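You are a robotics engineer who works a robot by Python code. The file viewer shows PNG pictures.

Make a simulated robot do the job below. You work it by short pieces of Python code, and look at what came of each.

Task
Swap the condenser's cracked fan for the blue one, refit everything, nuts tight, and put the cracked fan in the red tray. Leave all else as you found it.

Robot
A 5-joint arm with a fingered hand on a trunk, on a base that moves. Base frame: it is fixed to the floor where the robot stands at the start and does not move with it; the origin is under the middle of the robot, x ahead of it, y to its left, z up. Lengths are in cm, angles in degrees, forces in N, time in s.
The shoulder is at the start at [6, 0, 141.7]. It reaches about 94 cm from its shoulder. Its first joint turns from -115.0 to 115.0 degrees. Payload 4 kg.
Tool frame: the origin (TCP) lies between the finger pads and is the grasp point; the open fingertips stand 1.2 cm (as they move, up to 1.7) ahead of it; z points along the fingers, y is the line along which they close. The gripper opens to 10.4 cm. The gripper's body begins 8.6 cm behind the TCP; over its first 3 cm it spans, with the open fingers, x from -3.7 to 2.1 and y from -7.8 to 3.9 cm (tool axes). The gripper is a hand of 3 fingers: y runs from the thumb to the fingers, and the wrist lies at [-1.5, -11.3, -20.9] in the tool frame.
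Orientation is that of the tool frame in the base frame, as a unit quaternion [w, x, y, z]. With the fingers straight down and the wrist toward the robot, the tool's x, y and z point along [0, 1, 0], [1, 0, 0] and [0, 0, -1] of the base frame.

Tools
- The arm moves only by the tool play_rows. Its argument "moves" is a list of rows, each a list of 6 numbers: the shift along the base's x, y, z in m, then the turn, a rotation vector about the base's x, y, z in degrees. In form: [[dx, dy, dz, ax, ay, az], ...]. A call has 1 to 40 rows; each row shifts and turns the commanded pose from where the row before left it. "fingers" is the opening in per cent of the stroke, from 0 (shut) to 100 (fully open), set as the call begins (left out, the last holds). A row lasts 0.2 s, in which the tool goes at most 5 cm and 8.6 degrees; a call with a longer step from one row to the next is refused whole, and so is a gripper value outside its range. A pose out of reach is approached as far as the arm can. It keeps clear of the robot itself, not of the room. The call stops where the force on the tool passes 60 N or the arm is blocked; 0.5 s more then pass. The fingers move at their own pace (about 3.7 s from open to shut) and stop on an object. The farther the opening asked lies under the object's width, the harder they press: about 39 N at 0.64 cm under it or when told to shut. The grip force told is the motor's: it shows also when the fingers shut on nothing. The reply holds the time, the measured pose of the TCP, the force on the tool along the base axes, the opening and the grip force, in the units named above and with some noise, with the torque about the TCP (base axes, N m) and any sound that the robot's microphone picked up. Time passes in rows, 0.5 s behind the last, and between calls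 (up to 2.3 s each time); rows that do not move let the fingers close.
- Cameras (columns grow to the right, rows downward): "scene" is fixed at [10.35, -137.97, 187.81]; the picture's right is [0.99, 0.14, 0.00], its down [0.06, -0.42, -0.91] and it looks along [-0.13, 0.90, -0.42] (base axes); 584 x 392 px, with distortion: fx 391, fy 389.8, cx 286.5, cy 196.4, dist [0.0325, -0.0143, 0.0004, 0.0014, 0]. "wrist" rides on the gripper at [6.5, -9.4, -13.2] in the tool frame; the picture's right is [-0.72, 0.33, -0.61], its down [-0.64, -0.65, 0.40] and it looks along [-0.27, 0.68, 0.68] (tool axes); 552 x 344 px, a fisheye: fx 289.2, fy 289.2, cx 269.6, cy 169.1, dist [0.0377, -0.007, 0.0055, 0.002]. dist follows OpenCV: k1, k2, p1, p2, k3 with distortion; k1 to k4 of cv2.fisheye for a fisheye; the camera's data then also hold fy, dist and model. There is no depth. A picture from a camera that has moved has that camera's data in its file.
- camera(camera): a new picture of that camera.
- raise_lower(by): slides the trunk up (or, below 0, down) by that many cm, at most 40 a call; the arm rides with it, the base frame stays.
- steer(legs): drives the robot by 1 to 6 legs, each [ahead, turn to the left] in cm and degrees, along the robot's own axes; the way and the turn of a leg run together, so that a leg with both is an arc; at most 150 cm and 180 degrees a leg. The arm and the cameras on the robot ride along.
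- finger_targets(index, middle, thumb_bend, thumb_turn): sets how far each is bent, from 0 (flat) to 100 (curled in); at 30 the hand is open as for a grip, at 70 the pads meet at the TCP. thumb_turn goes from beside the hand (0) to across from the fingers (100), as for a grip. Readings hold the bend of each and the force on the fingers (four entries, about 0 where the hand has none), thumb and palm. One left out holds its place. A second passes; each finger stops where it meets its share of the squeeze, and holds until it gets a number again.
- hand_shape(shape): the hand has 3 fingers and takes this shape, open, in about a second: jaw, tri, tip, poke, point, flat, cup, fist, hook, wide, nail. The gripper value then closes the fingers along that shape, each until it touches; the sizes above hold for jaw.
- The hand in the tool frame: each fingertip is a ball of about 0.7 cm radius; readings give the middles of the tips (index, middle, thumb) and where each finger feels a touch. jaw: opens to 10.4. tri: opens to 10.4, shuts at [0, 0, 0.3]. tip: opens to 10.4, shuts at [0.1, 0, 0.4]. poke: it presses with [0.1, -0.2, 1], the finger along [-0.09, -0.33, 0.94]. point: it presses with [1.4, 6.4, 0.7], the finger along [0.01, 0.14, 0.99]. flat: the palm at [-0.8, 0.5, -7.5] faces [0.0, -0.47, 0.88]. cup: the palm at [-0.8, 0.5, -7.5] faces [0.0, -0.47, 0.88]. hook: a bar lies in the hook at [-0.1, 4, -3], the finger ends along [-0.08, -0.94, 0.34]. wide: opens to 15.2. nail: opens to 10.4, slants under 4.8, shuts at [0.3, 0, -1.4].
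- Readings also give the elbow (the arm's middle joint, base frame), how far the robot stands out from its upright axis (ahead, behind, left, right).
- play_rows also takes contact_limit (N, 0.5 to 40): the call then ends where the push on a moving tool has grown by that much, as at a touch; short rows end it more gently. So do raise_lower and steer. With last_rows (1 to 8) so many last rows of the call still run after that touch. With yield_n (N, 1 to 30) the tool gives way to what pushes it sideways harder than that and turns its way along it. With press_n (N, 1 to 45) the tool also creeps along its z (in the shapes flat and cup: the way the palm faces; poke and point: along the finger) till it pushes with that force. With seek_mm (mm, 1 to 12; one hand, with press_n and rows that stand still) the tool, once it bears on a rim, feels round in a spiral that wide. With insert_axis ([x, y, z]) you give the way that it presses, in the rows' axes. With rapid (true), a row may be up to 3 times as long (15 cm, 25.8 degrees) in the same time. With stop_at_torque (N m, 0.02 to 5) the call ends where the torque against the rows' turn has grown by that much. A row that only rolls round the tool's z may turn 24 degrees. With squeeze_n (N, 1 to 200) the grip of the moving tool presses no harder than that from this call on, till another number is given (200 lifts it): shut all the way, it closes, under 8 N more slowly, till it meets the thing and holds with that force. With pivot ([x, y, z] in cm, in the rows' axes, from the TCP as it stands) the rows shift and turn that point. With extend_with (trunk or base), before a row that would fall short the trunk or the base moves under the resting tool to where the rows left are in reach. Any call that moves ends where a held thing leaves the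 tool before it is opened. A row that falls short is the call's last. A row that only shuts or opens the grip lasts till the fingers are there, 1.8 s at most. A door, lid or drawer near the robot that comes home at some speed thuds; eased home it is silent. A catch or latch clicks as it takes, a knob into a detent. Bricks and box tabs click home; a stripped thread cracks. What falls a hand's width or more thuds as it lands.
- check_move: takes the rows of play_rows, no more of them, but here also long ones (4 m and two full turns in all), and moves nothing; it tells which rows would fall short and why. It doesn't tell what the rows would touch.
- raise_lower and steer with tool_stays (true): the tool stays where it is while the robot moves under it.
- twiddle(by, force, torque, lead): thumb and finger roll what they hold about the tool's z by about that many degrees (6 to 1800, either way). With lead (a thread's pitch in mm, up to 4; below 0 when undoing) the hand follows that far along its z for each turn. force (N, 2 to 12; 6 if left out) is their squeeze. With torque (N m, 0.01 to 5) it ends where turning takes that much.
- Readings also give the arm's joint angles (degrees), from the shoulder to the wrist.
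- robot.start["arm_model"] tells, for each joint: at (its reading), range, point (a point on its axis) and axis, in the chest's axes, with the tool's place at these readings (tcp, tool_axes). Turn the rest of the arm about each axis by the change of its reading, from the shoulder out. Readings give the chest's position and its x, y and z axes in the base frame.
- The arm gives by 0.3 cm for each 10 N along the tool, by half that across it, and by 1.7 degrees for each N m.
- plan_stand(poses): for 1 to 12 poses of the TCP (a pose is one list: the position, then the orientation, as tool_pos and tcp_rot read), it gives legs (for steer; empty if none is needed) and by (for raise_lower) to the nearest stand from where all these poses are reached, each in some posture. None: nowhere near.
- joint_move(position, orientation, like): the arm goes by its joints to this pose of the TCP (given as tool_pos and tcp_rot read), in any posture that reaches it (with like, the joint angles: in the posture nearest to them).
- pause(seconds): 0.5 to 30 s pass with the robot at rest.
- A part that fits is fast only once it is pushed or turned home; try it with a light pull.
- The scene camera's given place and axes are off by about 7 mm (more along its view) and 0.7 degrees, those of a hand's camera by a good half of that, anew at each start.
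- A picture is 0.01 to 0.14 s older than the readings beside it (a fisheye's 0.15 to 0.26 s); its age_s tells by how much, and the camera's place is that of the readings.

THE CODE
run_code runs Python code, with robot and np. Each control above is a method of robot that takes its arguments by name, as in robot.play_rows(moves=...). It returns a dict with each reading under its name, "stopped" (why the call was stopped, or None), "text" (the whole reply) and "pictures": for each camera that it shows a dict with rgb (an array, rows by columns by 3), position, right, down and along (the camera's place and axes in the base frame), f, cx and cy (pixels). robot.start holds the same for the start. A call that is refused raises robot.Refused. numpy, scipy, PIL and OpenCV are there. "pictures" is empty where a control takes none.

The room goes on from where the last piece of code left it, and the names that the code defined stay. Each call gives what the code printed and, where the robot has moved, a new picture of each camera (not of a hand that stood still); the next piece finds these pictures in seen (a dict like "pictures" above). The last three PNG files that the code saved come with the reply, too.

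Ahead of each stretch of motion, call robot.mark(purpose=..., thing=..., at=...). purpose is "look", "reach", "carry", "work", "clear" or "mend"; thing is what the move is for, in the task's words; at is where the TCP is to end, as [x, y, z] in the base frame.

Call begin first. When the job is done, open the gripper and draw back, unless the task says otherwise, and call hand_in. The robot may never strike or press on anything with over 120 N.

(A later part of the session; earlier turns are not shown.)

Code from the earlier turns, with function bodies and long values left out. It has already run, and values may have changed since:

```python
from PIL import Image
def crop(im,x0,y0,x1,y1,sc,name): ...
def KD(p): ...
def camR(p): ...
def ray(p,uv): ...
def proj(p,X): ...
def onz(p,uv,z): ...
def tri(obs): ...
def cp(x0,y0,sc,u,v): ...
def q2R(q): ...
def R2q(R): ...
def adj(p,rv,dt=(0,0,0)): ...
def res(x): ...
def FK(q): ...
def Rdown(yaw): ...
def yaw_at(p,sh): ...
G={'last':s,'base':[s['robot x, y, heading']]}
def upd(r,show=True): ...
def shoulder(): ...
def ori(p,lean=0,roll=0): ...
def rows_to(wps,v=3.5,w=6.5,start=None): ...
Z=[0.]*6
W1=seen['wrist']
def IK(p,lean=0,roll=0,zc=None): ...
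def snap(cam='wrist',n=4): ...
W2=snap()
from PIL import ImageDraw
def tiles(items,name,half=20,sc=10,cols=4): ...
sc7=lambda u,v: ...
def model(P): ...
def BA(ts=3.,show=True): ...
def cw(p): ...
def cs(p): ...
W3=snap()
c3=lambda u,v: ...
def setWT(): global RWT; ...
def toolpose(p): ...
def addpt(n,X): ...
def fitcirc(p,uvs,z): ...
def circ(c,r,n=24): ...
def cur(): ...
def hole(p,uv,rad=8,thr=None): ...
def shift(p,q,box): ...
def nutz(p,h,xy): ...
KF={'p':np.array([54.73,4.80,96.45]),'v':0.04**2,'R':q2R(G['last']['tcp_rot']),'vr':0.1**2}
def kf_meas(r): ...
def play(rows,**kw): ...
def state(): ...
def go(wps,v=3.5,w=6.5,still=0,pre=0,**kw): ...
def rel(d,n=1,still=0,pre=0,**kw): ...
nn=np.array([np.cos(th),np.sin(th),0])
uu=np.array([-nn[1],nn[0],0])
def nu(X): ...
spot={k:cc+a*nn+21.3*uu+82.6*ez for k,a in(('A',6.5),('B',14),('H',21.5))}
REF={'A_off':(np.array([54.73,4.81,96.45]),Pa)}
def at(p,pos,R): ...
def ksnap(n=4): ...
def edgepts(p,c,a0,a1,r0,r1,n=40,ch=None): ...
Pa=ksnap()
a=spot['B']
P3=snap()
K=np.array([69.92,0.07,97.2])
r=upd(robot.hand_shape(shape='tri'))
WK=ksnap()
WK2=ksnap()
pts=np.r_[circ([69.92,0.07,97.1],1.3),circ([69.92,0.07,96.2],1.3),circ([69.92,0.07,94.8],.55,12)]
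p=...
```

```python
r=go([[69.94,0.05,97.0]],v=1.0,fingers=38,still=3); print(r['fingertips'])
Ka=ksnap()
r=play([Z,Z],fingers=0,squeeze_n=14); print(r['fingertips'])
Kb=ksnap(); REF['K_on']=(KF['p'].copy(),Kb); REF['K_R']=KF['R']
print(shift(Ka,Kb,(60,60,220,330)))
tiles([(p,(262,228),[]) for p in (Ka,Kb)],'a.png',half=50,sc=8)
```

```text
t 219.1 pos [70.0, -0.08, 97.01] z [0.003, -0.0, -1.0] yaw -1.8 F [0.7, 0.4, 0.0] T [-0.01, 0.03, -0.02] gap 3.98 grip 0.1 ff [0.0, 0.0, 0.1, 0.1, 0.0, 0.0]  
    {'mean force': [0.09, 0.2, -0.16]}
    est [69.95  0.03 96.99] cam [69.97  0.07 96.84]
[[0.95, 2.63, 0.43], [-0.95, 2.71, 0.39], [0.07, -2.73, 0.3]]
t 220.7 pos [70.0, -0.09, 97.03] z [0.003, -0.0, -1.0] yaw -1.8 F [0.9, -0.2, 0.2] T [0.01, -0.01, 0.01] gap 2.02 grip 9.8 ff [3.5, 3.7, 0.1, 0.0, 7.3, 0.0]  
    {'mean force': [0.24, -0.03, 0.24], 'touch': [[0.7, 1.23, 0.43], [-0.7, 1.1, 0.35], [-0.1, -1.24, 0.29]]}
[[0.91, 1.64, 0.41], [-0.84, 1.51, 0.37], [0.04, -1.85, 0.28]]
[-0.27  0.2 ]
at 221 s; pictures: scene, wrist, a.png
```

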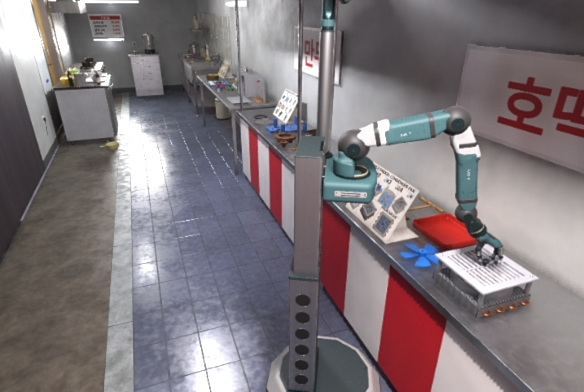

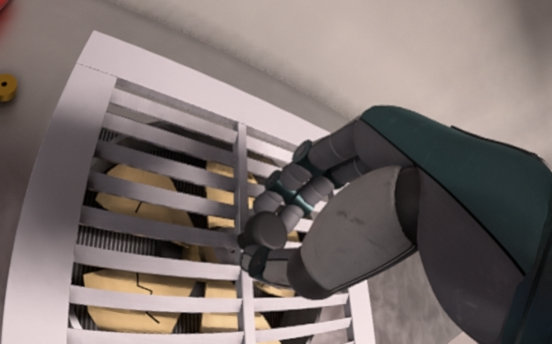

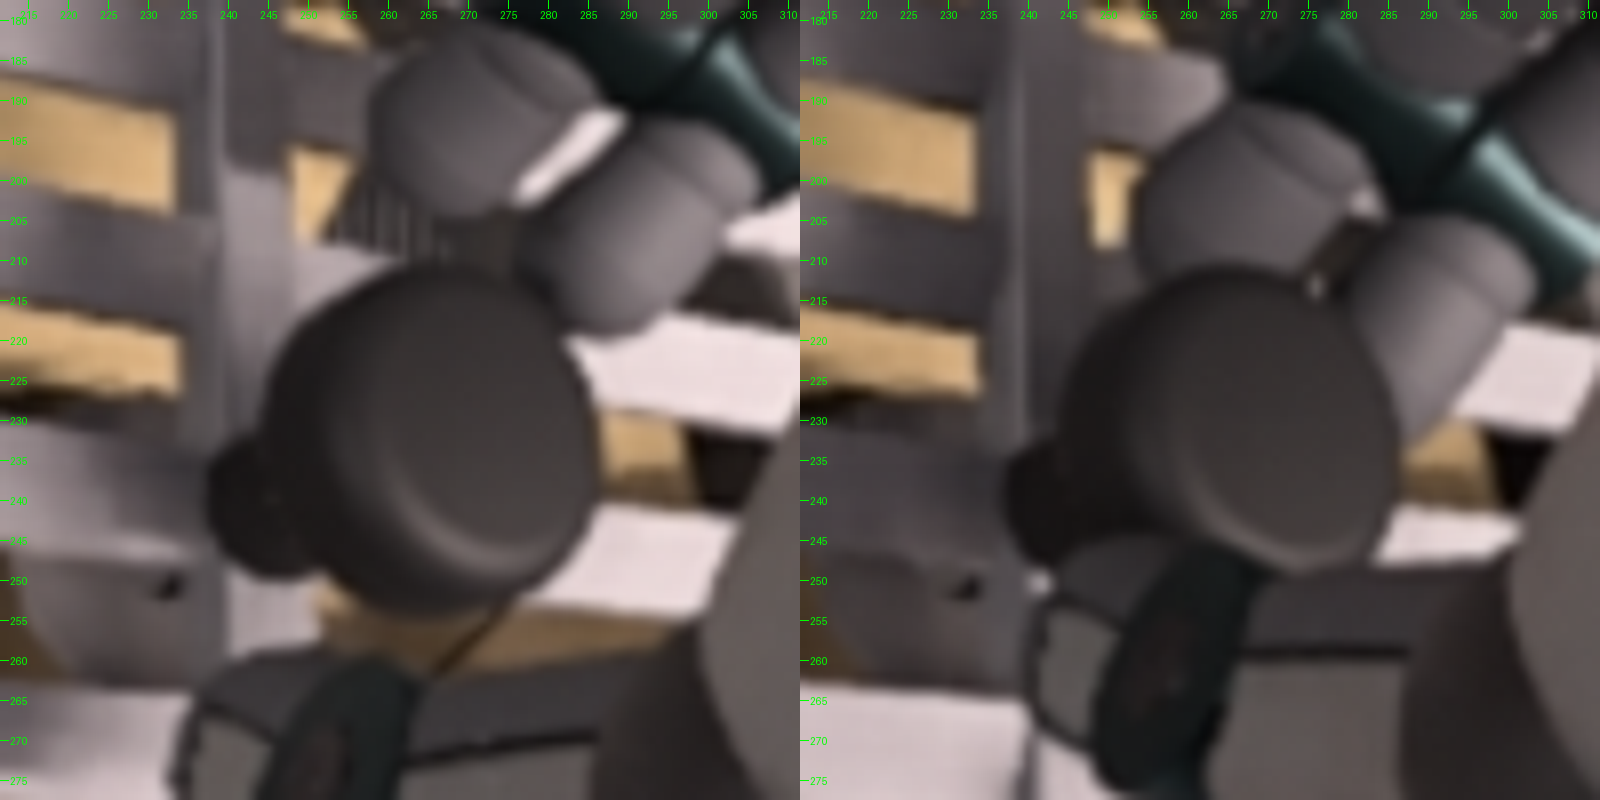

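```python
robot.mark(purpose='carry',thing='grille',at=[84,-32,85])
r=rel([0,0,2.5],n=7,pre=1,still=2,contact_limit=12); print(r['fingertips'])
Kc=ksnap(); REF['K_up']=(KF['p'].copy(),Kc)
print(shift(Kb,Kc,(70,20,130,75)),shift(Kb,Kc,(250,215,290,245)))
crop(Kc['rgb'],0,0,552,344,3,'a.png')
# where the grille will lie
def grille_at(c,z):
    dy=(ori([c[0],c[1],0])*ori([69.95,.03,0]).inv()); return np.array([np.r_[c[:2],z]+dy.apply(13.1*(a*nn+b*uu)) for a,b in((1,1),(1,-1),(-1,-1),(-1,1))])
Sx=snap('scene'); im=Image.fromarray(Sx['rgb'][192:392,384:584]).resize((1000,1000),Image.BICUBIC); d=ImageDraw.Draw(im)
g=grille_at([84,-32],82.5); print([nu(x) for x in g]); d.polygon([tuple(x) for x in (proj(cs(Sx),g)-[384,192]+.5)*5],outline=(0,255,0)); im.save('b.png')
print('edge',[nu(onz(cw(W3),c3(*u),82.5)) for u in [(0,935),(300,1003),(1300,1003)]],'end',nu(onz(cw(W2),c3(1315,1005),82.5)))
```

```text
t 222.9 pos [69.92, 0.06, 99.51] z [0.004, 0.001, -1.0] yaw -1.8 F [0.4, -0.5, -2.9] T [-0.01, 0.0, 0.05] gap 1.62 grip 13.9 ff [5.9, 6.3, 0.1, 0.0, 11.4, 0.0]  
    {'mean force': [-0.23, 0.3, -3.24], 'touch': [[0.71, 1.09, 0.54], [-0.72, 1.03, 0.47], [0.06, -1.21, 0.42]]}
    est [69.95  0.04 99.49] cam [70.    0.07 99.46]
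[[0.88, 1.51, 0.42], [-0.89, 1.45, 0.34], [-0.02, -1.67, 0.35]]
[-1.99  2.51] [-2.32  0.62]
[array([ 15.11, -28.53,  82.5 ]), array([  4.12, -52.31,  82.5 ]), array([-19.67, -41.31,  82.5 ]), array([ -8.67, -17.53,  82.5 ])]
edge [array([-19.54,  26.72,  82.5 ]), array([-19.17,  17.18,  82.5 ]), array([-19.36, -55.31,  82.5 ])] end [-18.42 -80.44  82.5 ]
at 223 s; pictures: scene, wrist, a.png, b.png
```

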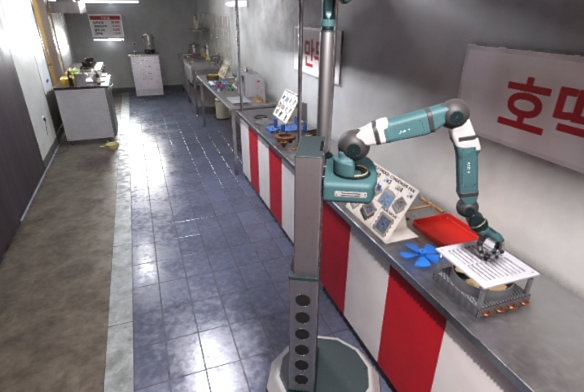

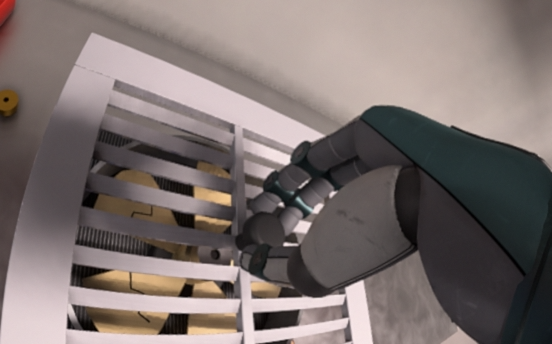

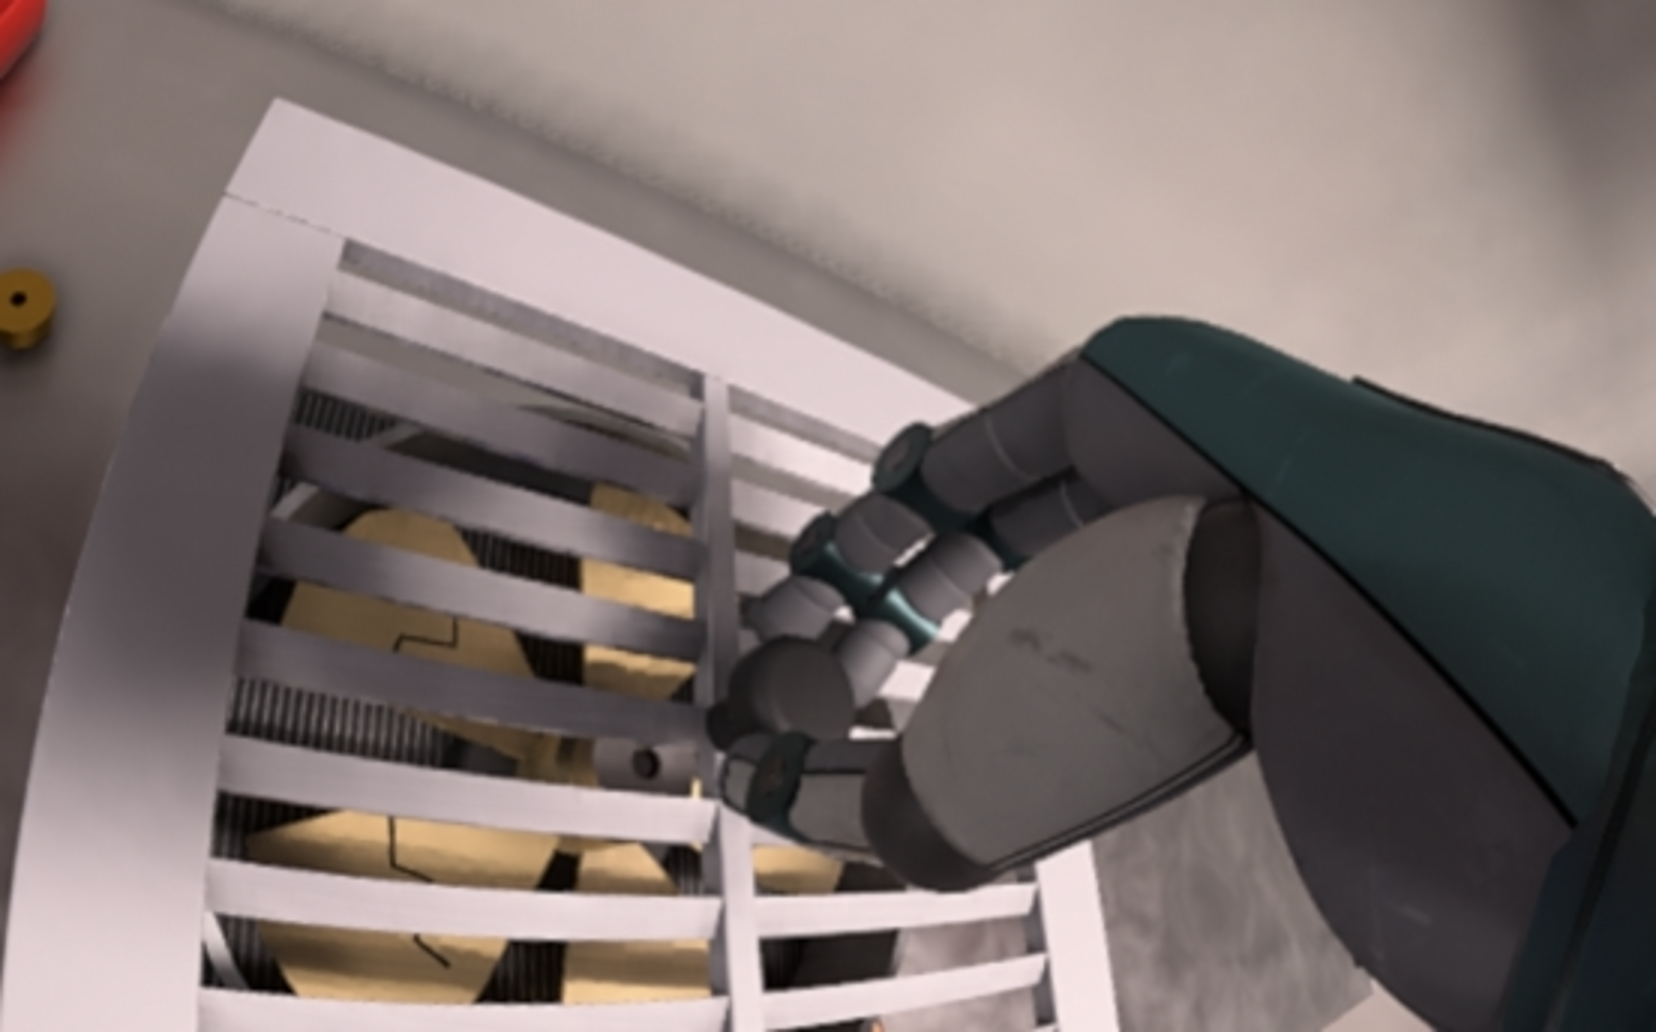

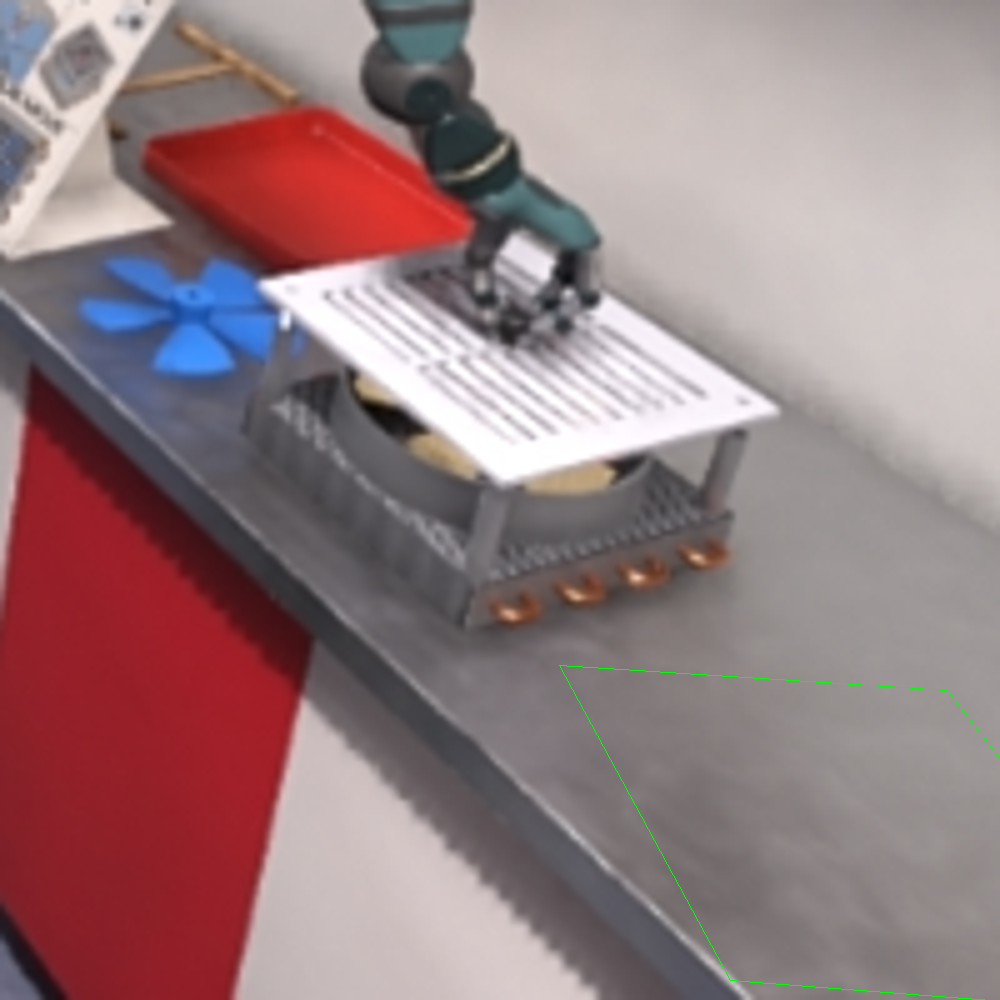

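```python
r=go([[72,-4,101],[81,-24,100.5],[84.6,-31.7,99]],v=3.5); print(r['fingertips'])
Kd=ksnap(); print(shift(Kb,Kd,(70,20,130,75)),shift(Kb,Kd,(250,215,290,245)))
def trunk(by,**kw):
    r=upd(robot.raise_lower(by=by,**kw))
    if not kw.get('tool_stays'): KF['p']=KF['p']+[0,0,by]
    KF['v']+=0.05**2
    if r['stopped']: KF['v']=100.
    kf_meas(r); return r
r=trunk(-11)
Ke=ksnap(); print(shift(Kb,Ke,(70,20,130,75)),shift(Kb,Ke,(250,215,290,245)))
```

```text
t 226.1 pos [84.53, -31.73, 99.0] z [-0.005, -0.003, -1.0] yaw -25.8 F [0.5, 0.3, -3.5] T [-0.05, 0.0, -0.03] gap 1.6 grip 13.8 ff [5.9, 6.5, 0.0, 0.1, 11.3, 0.0]  
    {'touch': [[0.72, 1.07, 0.51], [-0.74, 0.98, 0.47], [0.04, -1.16, 0.39]]}
    est [ 84.6  -31.73  98.98] cam [ 84.73 -31.78  98.88]
[[0.88, 1.51, 0.42], [-0.89, 1.45, 0.34], [-0.02, -1.67, 0.35]]
[-2.95  2.11] [-1.74  0.09]
t 228.0 pos [84.57, -31.79, 88.01] z [-0.005, -0.003, -1.0] yaw -25.8 F [0.5, 0.0, -3.4] T [0.0, 0.03, 0.0] gap 1.61 grip 13.7 ff [7.6, 7.2, 0.1, 0.1, 12.0, 0.0]  
    {'touch': [[0.54, 1.1, 0.5], [-0.72, 1.02, 0.5], [0.05, -1.17, 0.48]]}
    est [ 84.61 -31.77  87.98] cam [ 84.72 -31.83  87.92]
[0.24 5.28] [-1.58  0.46]
at 228 s; pictures: scene, wrist
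```

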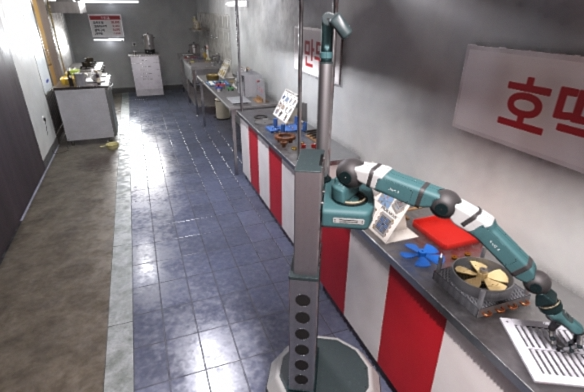

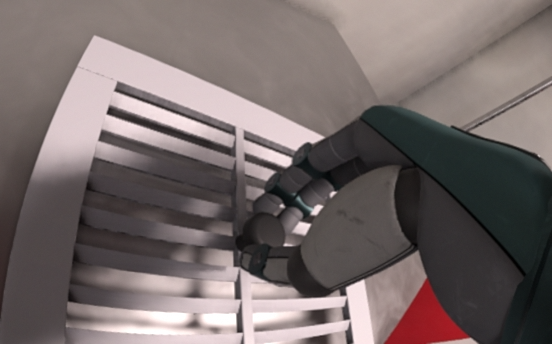

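```python
p=KF['p'].copy()
r=play([[0,0,-0.005,0,0,0]]*4+[[0,0,-0.0016,0,0,0]]*8,contact_limit=4)
Kf=ksnap(); print(shift(Kb,Kf,(70,20,130,75)),shift(Kb,Kf,(250,215,290,245)))
Sx=snap('scene',8); crop(Sx['rgb'],424,240,544,330,10,'a.png')
```

```text
t 230.7 pos [84.6, -31.82, 85.44] z [-0.003, -0.002, -1.0] yaw -25.8 F [0.3, -0.6, -1.0] T [-0.02, -0.05, -0.08] gap 1.6 grip 13.8 ff [8.2, 9.0, 0.0, 0.1, 12.5, 0.1] STOP stopped in row 11: the force on the tool changed by as much as was asked; the commanded pose now lies on the row's line, as far along as the tool got
    {'touch': [[0.57, 1.18, 0.51], [-0.62, 0.99, 0.54], [0.04, -1.38, 0.39]], 'stopped in row 11': "the force on the tool changed by as much as was asked; the commanded pose now lies on the row's line, as far along as the tool got"}
    est [ 84.6  -31.83  85.43] cam [ 84.61 -31.84  85.42]
[1.93 0.82] [-2.45  0.22]
at 231 s; pictures: scene, wrist, a.png
```

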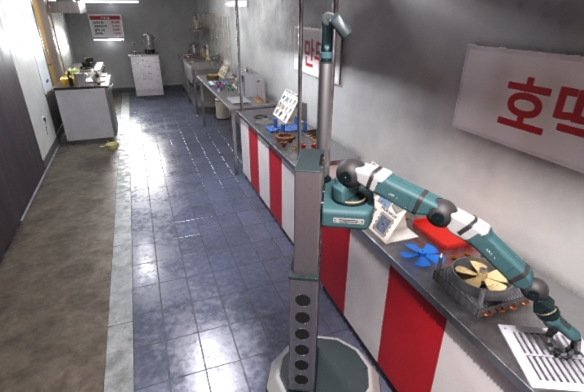

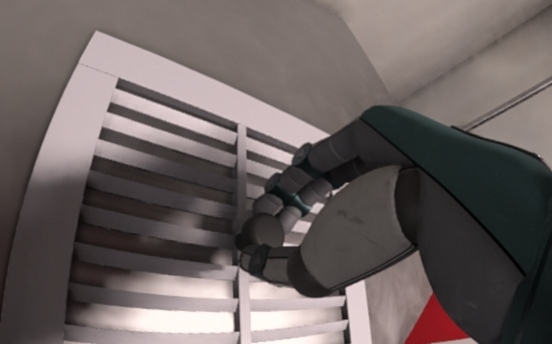

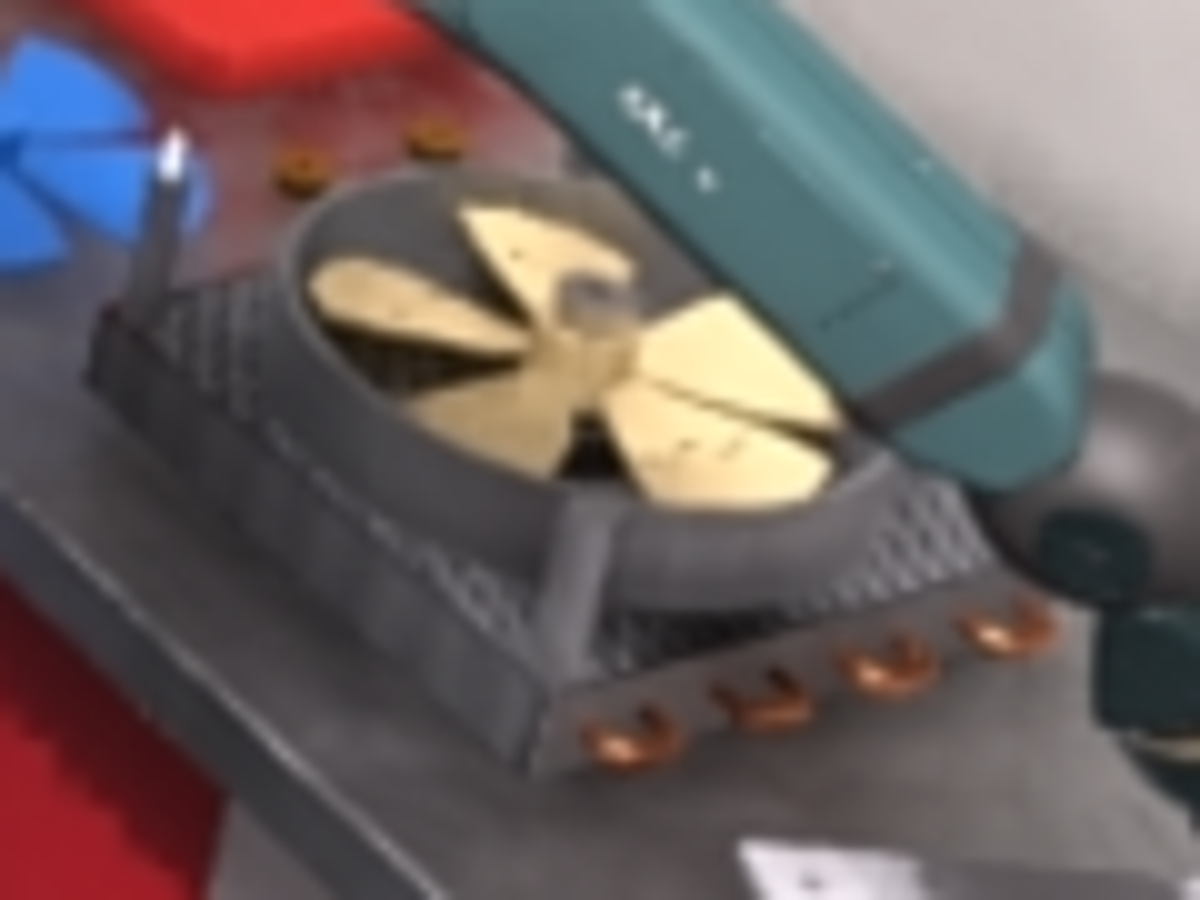

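```python
robot.mark(purpose='clear',thing='grille',at=[84.6,-31.8,91])
r=play([Z,Z],fingers=38); Kg=ksnap(); REF['K_down']=(KF['p'].copy(),Kg); print(shift(Kb,Kg,(70,20,130,75)),shift(Kb,Kg,(250,215,290,245)))
p=KF['p']
robot.mark(purpose='reach',thing='hub nut',at=[69.95,0.03,93.7])
r=go([[p[0],p[1],91],[80,-23,99],[72,-5,101],[69.95,0.03,98.5]],v=4.5)
r=upd(robot.hand_shape(shape='tip')); print(r['fingertips']); kf_meas(r)
WH=ksnap(); crop(WH['rgb'],0,0,552,344,3,'a.png')
```

```text
t 232.4 pos [84.7, -31.79, 85.39] z [-0.005, -0.003, -1.0] yaw -25.8 F [0.6, -0.5, 0.1] T [0.01, 0.02, 0.04] gap 3.99 grip 0.1 ff [0.0, 0.1, 0.0, 0.1, 0.0, 0.1]  
    {'mean force': [0.08, -0.1, -0.13]}
[2.83 0.7 ] [-1.78  2.78]
t 235.6 pos [69.88, 0.11, 98.41] z [0.004, -0.004, -1.0] yaw -1.3 F [0.5, 0.6, -0.5] T [-0.02, 0.04, -0.01] gap 3.99 grip 0.1 ff [0.0, 0.0, 0.0, 0.0, 0.1, 0.0]  
    est [69.91  0.06 98.42] cam [69.93 -0.   98.32]
t 236.5 pos [69.9, 0.16, 98.41] z [0.004, -0.001, -1.0] yaw -1.3 F [-0.4, -0.3, 1.2] T [-0.01, -0.03, -0.03] gap 9.35 grip 0.1 ff [0.0, 0.1, 0.1, 0.0, 0.1, 0.0]  
[[0.04, 5.79, 0.22], [-0.84, -0.34, -4.37], [0.05, -5.81, 0.26]]
    est [69.92  0.08 98.4 ] cam [69.95  0.05 98.33]
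at 237 s; pictures: scene, wrist, a.png
```

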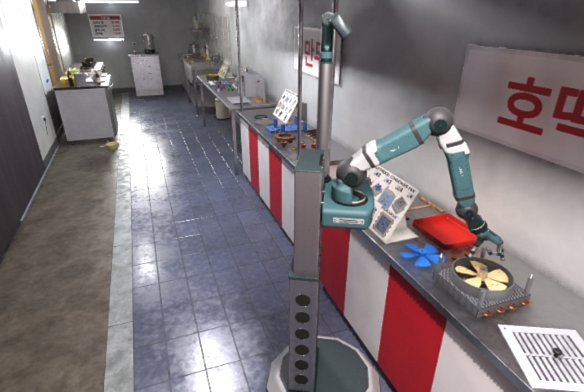

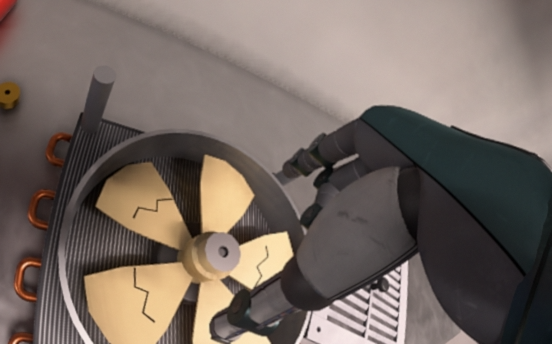

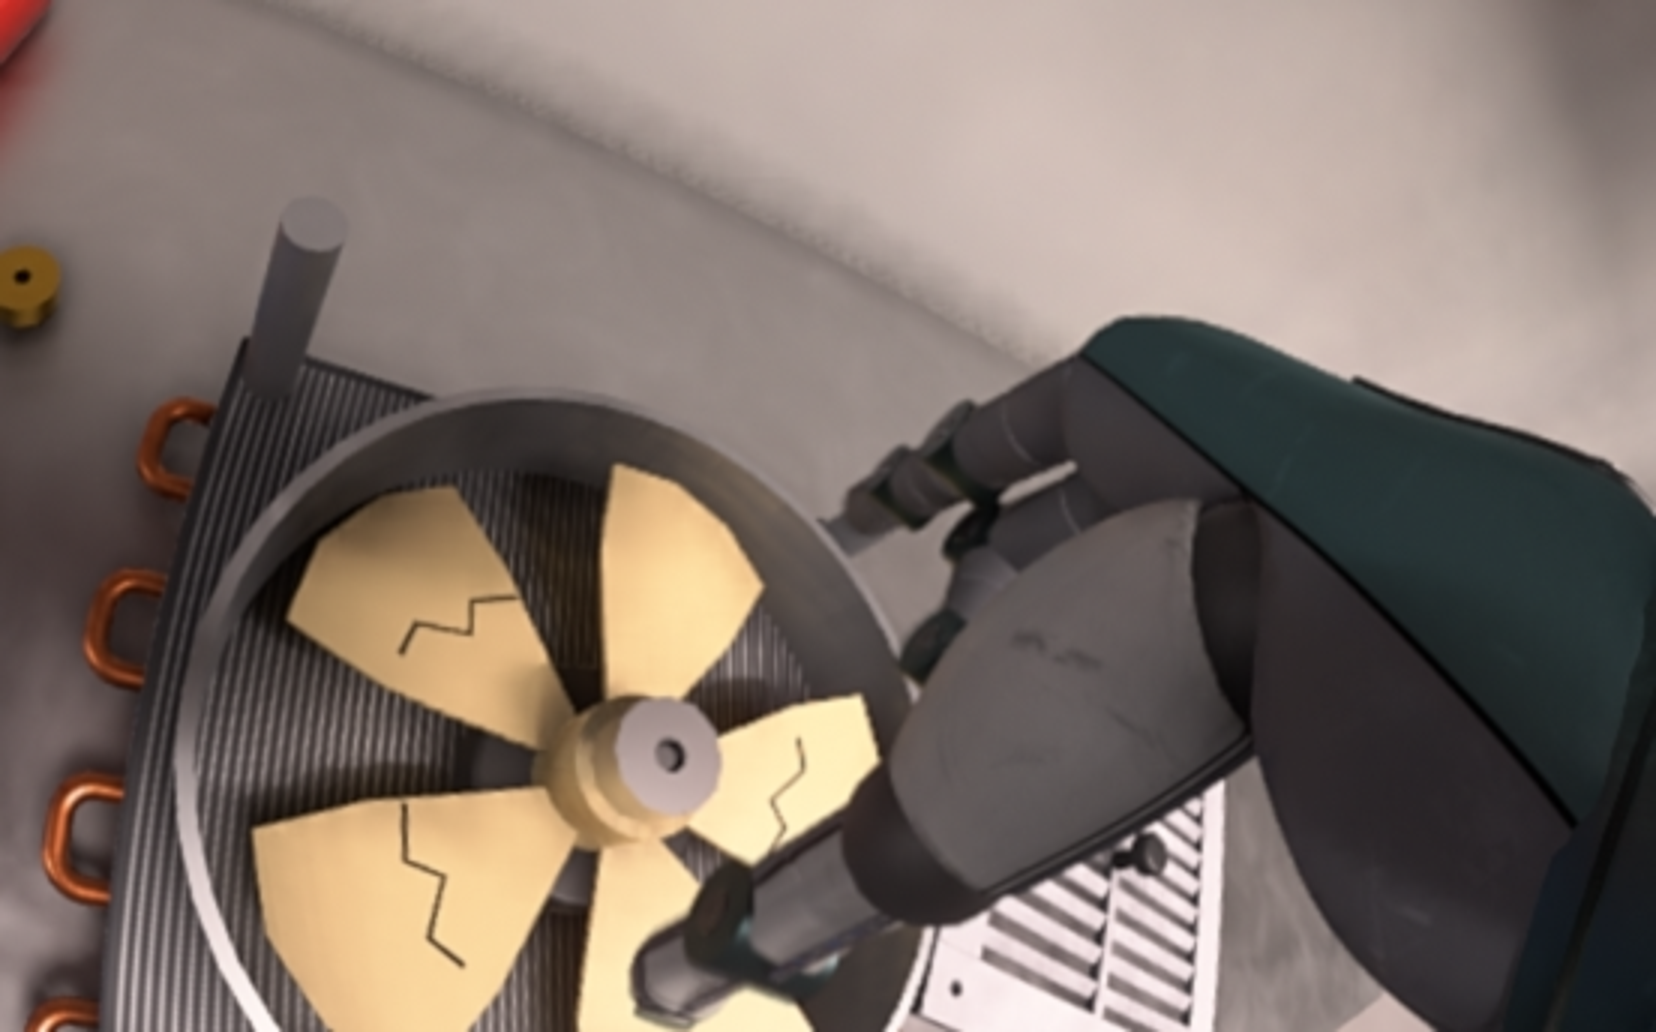

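```python
WH=ksnap(); h=c3(669.5,755); X=nutz(WH,h,[69.92,0.06]); print(X)
print(nutz(Kc,c3(646,763),[69.92,0.06]), nutz(Kb,(233,252),[69.92,0.06]))
print(fitcirc(cw(WH),[c3(616,745),c3(660,697),c3(721,765),c3(680,815)],X[2]))
pts=np.r_[circ(X,1.47),circ(X-[0,0,1.0],1.47),[X]]; pts2=np.r_[circ(X-[0,0,1.4],1.9),circ(X-[0,0,4],1.9)]
Sx=snap('scene',8)
tiles([(WH,(210,258),proj(cw(WH),pts)),(WH,(210,258),proj(cw(WH),pts2))],'a.png',half=40,sc=10)
crop(Sx['rgb'],424,240,584,392,7,'b.png')
```

```text
[69.88  0.01 93.09]
[69.89  0.02 93.06] [69.68 -0.23 92.98]
[69.88 -0.01  1.47]
at 239 s; pictures: a.png, b.png
```

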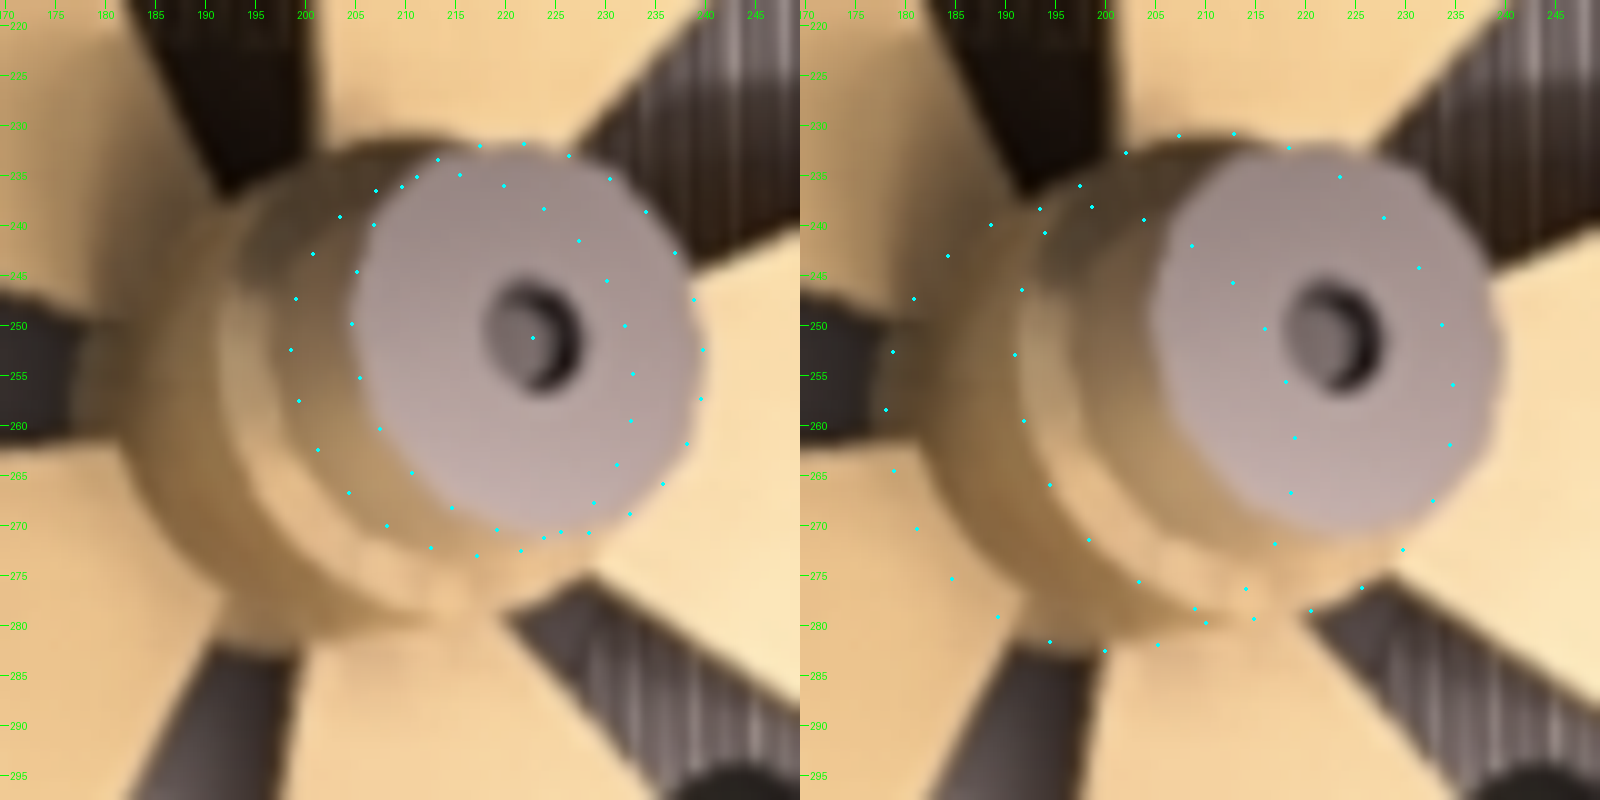

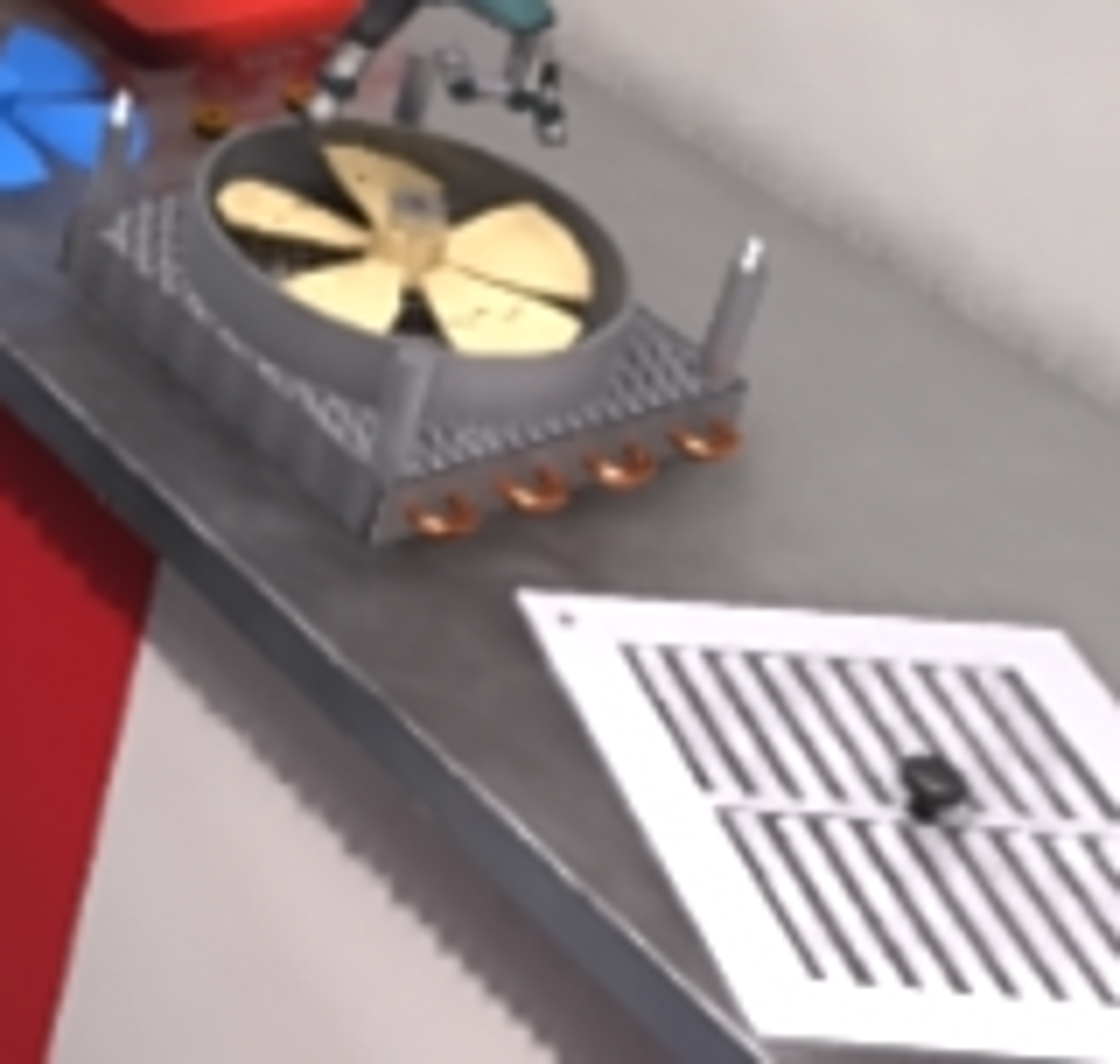

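```python
r=go([[69.88,0.08,93.1]],v=1.0,fingers=38,still=3); print(r['fingertips'])
HH=[ksnap()]; print(hole(HH[0],(269,232)))
robot.mark(purpose='work',thing='hub nut',at=[69.88,0.08,93.1])
r=upd(robot.twiddle(by=-180,force=9)); HH.append(ksnap()); print(hole(HH[-1],(269,232)),r['fingertips'])
tiles([(p,(262,228),[]) for p in HH],'a.png',half=50,sc=8)
```

```text
t 243.1 pos [70.02, 0.15, 93.18] z [0.004, -0.001, -1.0] yaw -1.3 F [0.0, -0.8, 0.0] T [-0.01, -0.02, -0.01] gap 3.83 grip 0.0 ff [0.0, 0.1, 0.0, 0.0, 0.0, 0.1]  
    {'mean force': [-0.03, 0.25, 0.12]}
    est [69.92  0.1  93.12] cam [69.98  0.09 93.16]
[[-0.03, 2.78, 0.46], [-0.87, -0.35, -4.66], [-0.02, -2.67, 0.23]]
[269.18 232.8 ]
t 258.4 pos [70.01, 0.17, 93.18] z [-0.003, -0.003, -1.0] yaw -1.2 F [-0.1, 0.4, -0.2] T [0.01, 0.02, 0.0] gap 2.99 grip 0.0 ff [0.0, 0.0, 0.0, 0.0, 0.0, 0.0]  
    {'mean force': [1.52, 0.06, 0.0], 'fingers rolled': -178.0, 'strokes': 6}
[269.71 232.75] [[0.01, 2.32, 0.5], [-0.77, -0.29, -5.01], [-0.13, -2.39, 0.31]]
at 258 s; pictures: scene, wrist, a.png
```

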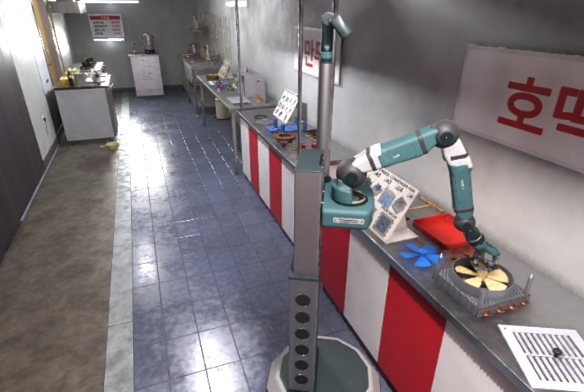

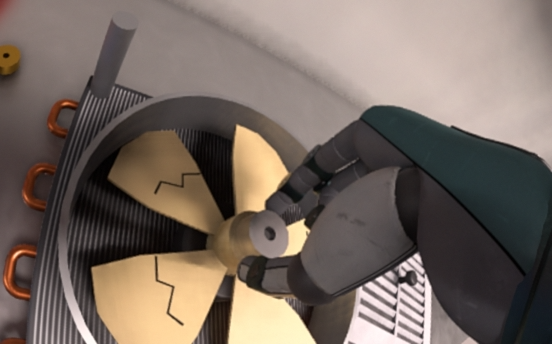

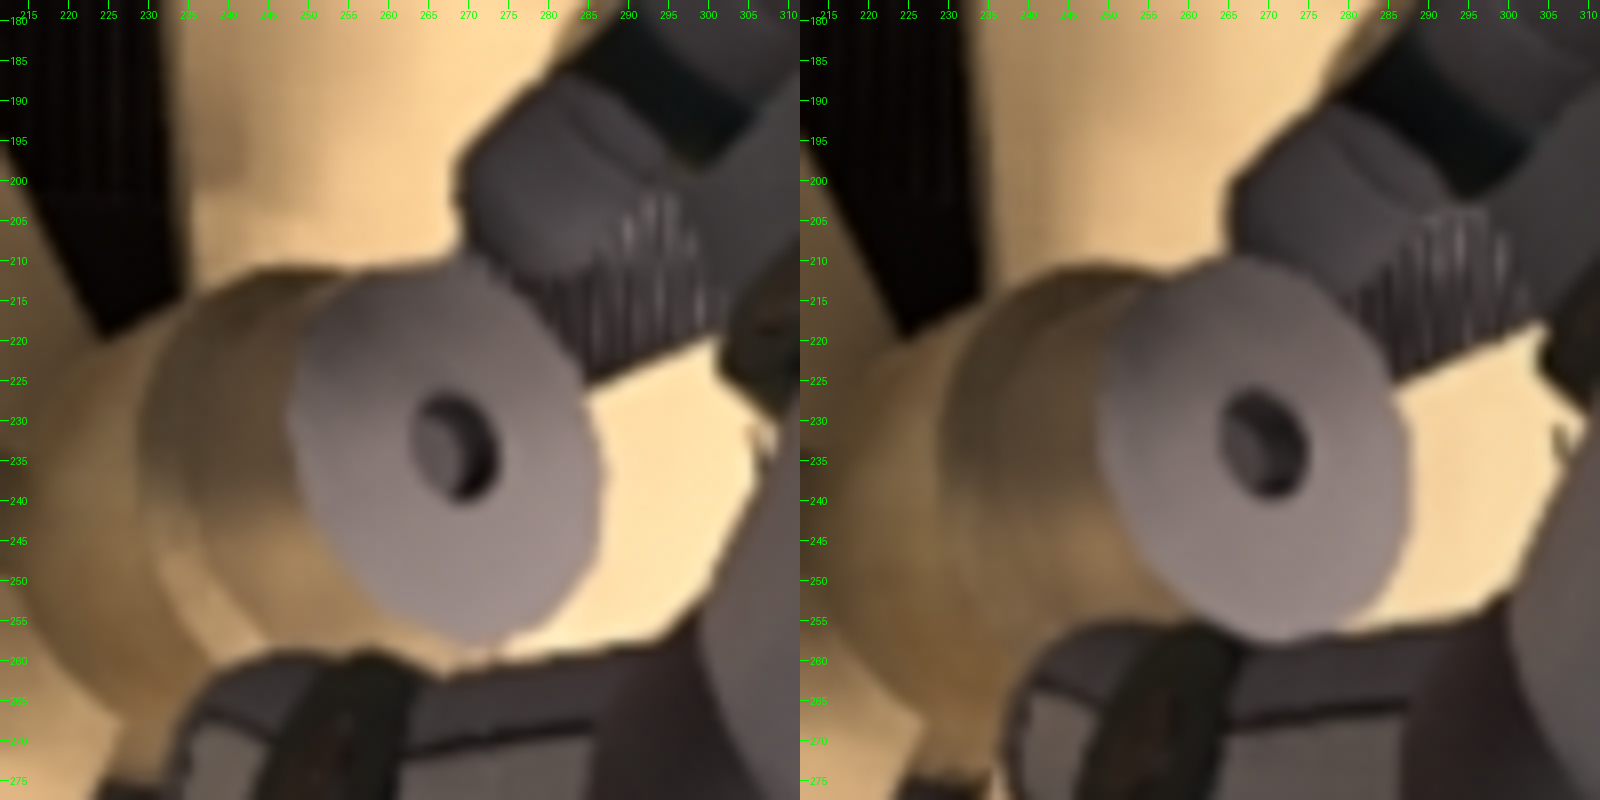

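```python
def rimx(p):
    e=edgepts(p,(270,233),-10,30,14,27,12,ch=[1,0,0]); return e[:,0].mean()
print([rimx(p) for p in HH])
r=upd(robot.twiddle(by=-340,force=6)); HH.append(ksnap()); print(rimx(HH[-1]),r['fingertips'])
rel([0,0,0.3])
for b in (-340,-200):
    r=upd(robot.twiddle(by=b,force=6)); HH.append(ksnap()); print(rimx(HH[-1]),r['fingertips'])
    if r['stopped']: break
tiles([(p,(262,228),[]) for p in HH[-3:]],'a.png',half=40,sc=7)
```

```text
[np.float32(286.57523), np.float32(287.8649)]
t 282.9 pos [70.02, 0.17, 93.18] z [-0.003, -0.003, -1.0] yaw -1.2 F [0.0, 0.3, -0.3] T [-0.01, -0.04, 0.03] gap 3.07 grip 0.1 ff [0.1, 0.0, 0.0, 0.1, 0.0, 0.0] STOP it turns too hard, or the strokes slip, at about 0.05 N m
    {'mean force': [1.61, -0.27, 0.01], 'fingers rolled': -336.0, 'strokes': 11}
289.8323 [[-0.01, 2.43, 0.46], [-0.77, -0.29, -5.01], [-0.03, -2.41, 0.3]]
t 283.5 pos [69.86, 0.13, 93.28] z [-0.003, -0.003, -1.0] yaw -1.2 F [-1.2, -0.4, -0.5] T [0.01, 0.01, -0.03] gap 3.39 grip 0.1 ff [0.0, 0.0, 0.0, 0.0, 0.0, 0.0]  
    est [69.92  0.1  93.39] cam [69.99  0.13 93.27]
t 308.2 pos [69.85, 0.1, 93.3] z [-0.003, -0.003, -1.0] yaw -1.2 F [-0.2, 0.2, 0.4] T [-0.01, 0.03, 0.01] gap 3.47 grip 0.1 ff [0.1, 0.0, 0.0, 0.1, 0.1, 0.0]  
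    {'mean force': [0.21, 0.32, 0.16], 'fingers rolled': -337.0, 'strokes': 11}
288.56583 [[-0.03, 2.47, 0.35], [-0.83, -0.33, -5.03], [-0.03, -2.41, 0.3]]
t 325.2 pos [69.85, 0.1, 93.29] z [-0.003, -0.003, -1.0] yaw -1.2 F [0.4, 0.6, -0.2] T [-0.02, 0.02, -0.03] gap 3.29 grip 0.1 ff [0.1, 0.1, 0.0, 0.1, 0.0, 0.1]  
    {'mean force': [1.21, -0.36, 0.07], 'fingers rolled': -201.0, 'strokes': 7}
289.5262 [[-0.01, 2.39, 0.5], [-0.75, -0.28, -5.08], [0.03, -2.5, 0.3]]
at 325 s; pictures: scene, wrist, a.png
```

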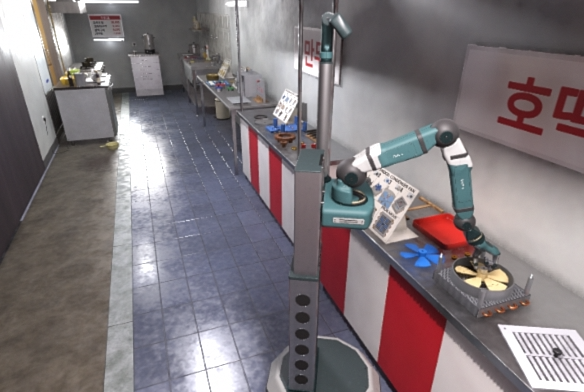

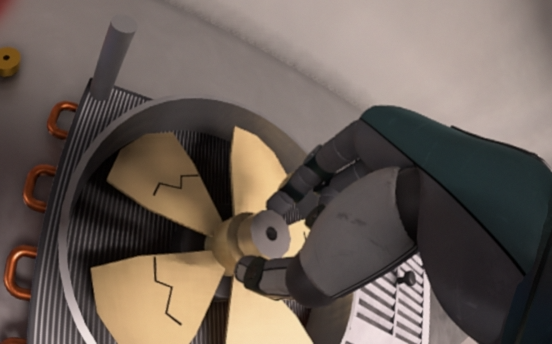

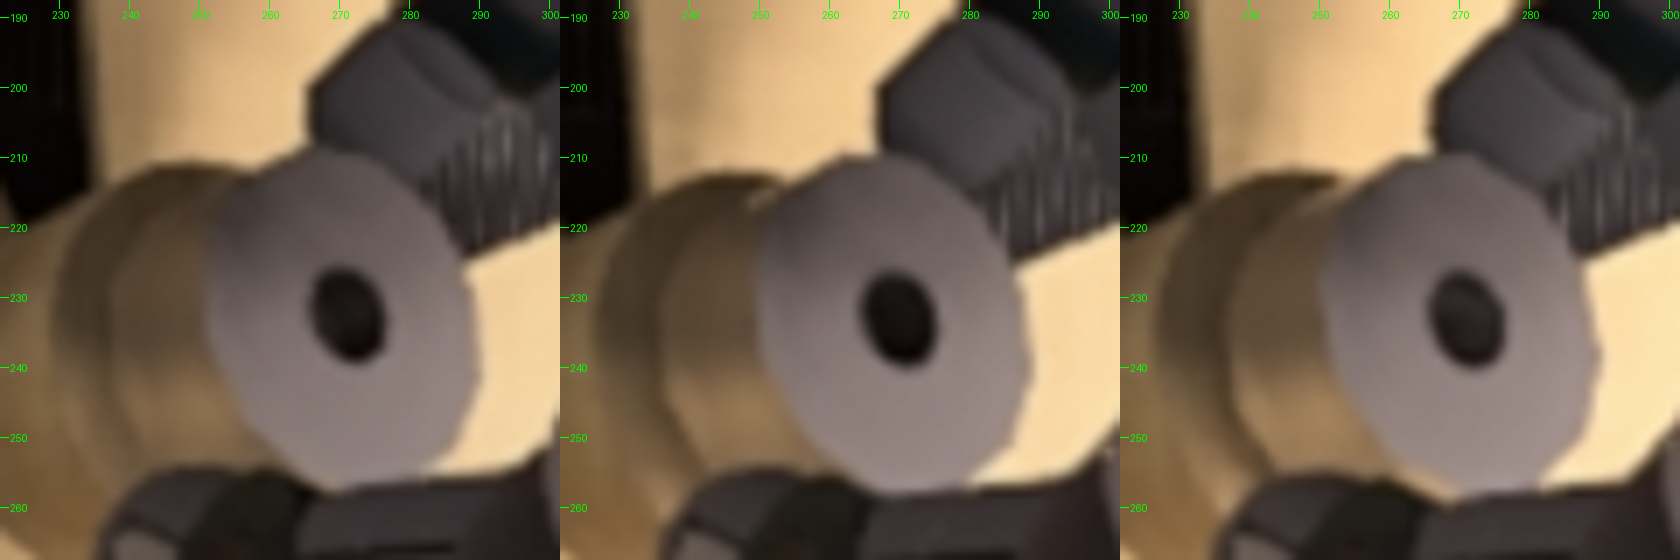

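```python
r=play([Z],fingers=0,squeeze_n=5); print(r['fingertips'])
Pa=ksnap(); REF['H_off']=(KF['p'].copy(),Pa)
r=rel([0,0,0.4],n=4,contact_limit=3); print(r['fingertips'])
Pb=ksnap()
print(hole(Pa,(271,231),9),hole(Pb,(271,231),9))
tiles([(p,(262,228),[]) for p in (Pa,Pb)],'a.png',half=50,sc=8)
```

```text
t 326.5 pos [69.9, 0.12, 93.3] z [-0.003, -0.003, -1.0] yaw -1.2 F [0.9, 0.4, 1.4] T [0.0, 0.01, -0.03] gap 2.34 grip 5.4 ff [4.9, 0.0, 0.0, 0.0, 3.5, 0.1]  
    {'mean force': [0.89, 0.19, 0.04], 'touch': [[-0.01, 1.38, 0.4], None, [0.02, -1.37, 0.34]]}
[[0.04, 1.94, 0.36], [-0.94, -0.46, -5.12], [0.0, -2.0, 0.34]]
t 327.5 pos [69.85, 0.17, 93.67] z [-0.006, -0.003, -1.0] yaw -1.2 F [0.8, -0.4, -1.2] T [-0.04, -0.02, 0.02] gap 2.33 grip 4.9 ff [5.1, 0.1, 0.0, 0.1, 3.8, 0.0]  
    {'touch': [[-0.01, 1.4, 0.4], None, [0.01, -1.37, 0.3]]}
    est [69.92  0.11 93.76] cam [70.03  0.04 93.65]
[[0.04, 1.94, 0.36], [-0.87, -0.18, -5.66], [0.0, -2.0, 0.34]]
[270.43 234.03] [270.47 233.69]
at 328 s; pictures: scene, wrist, a.png
```

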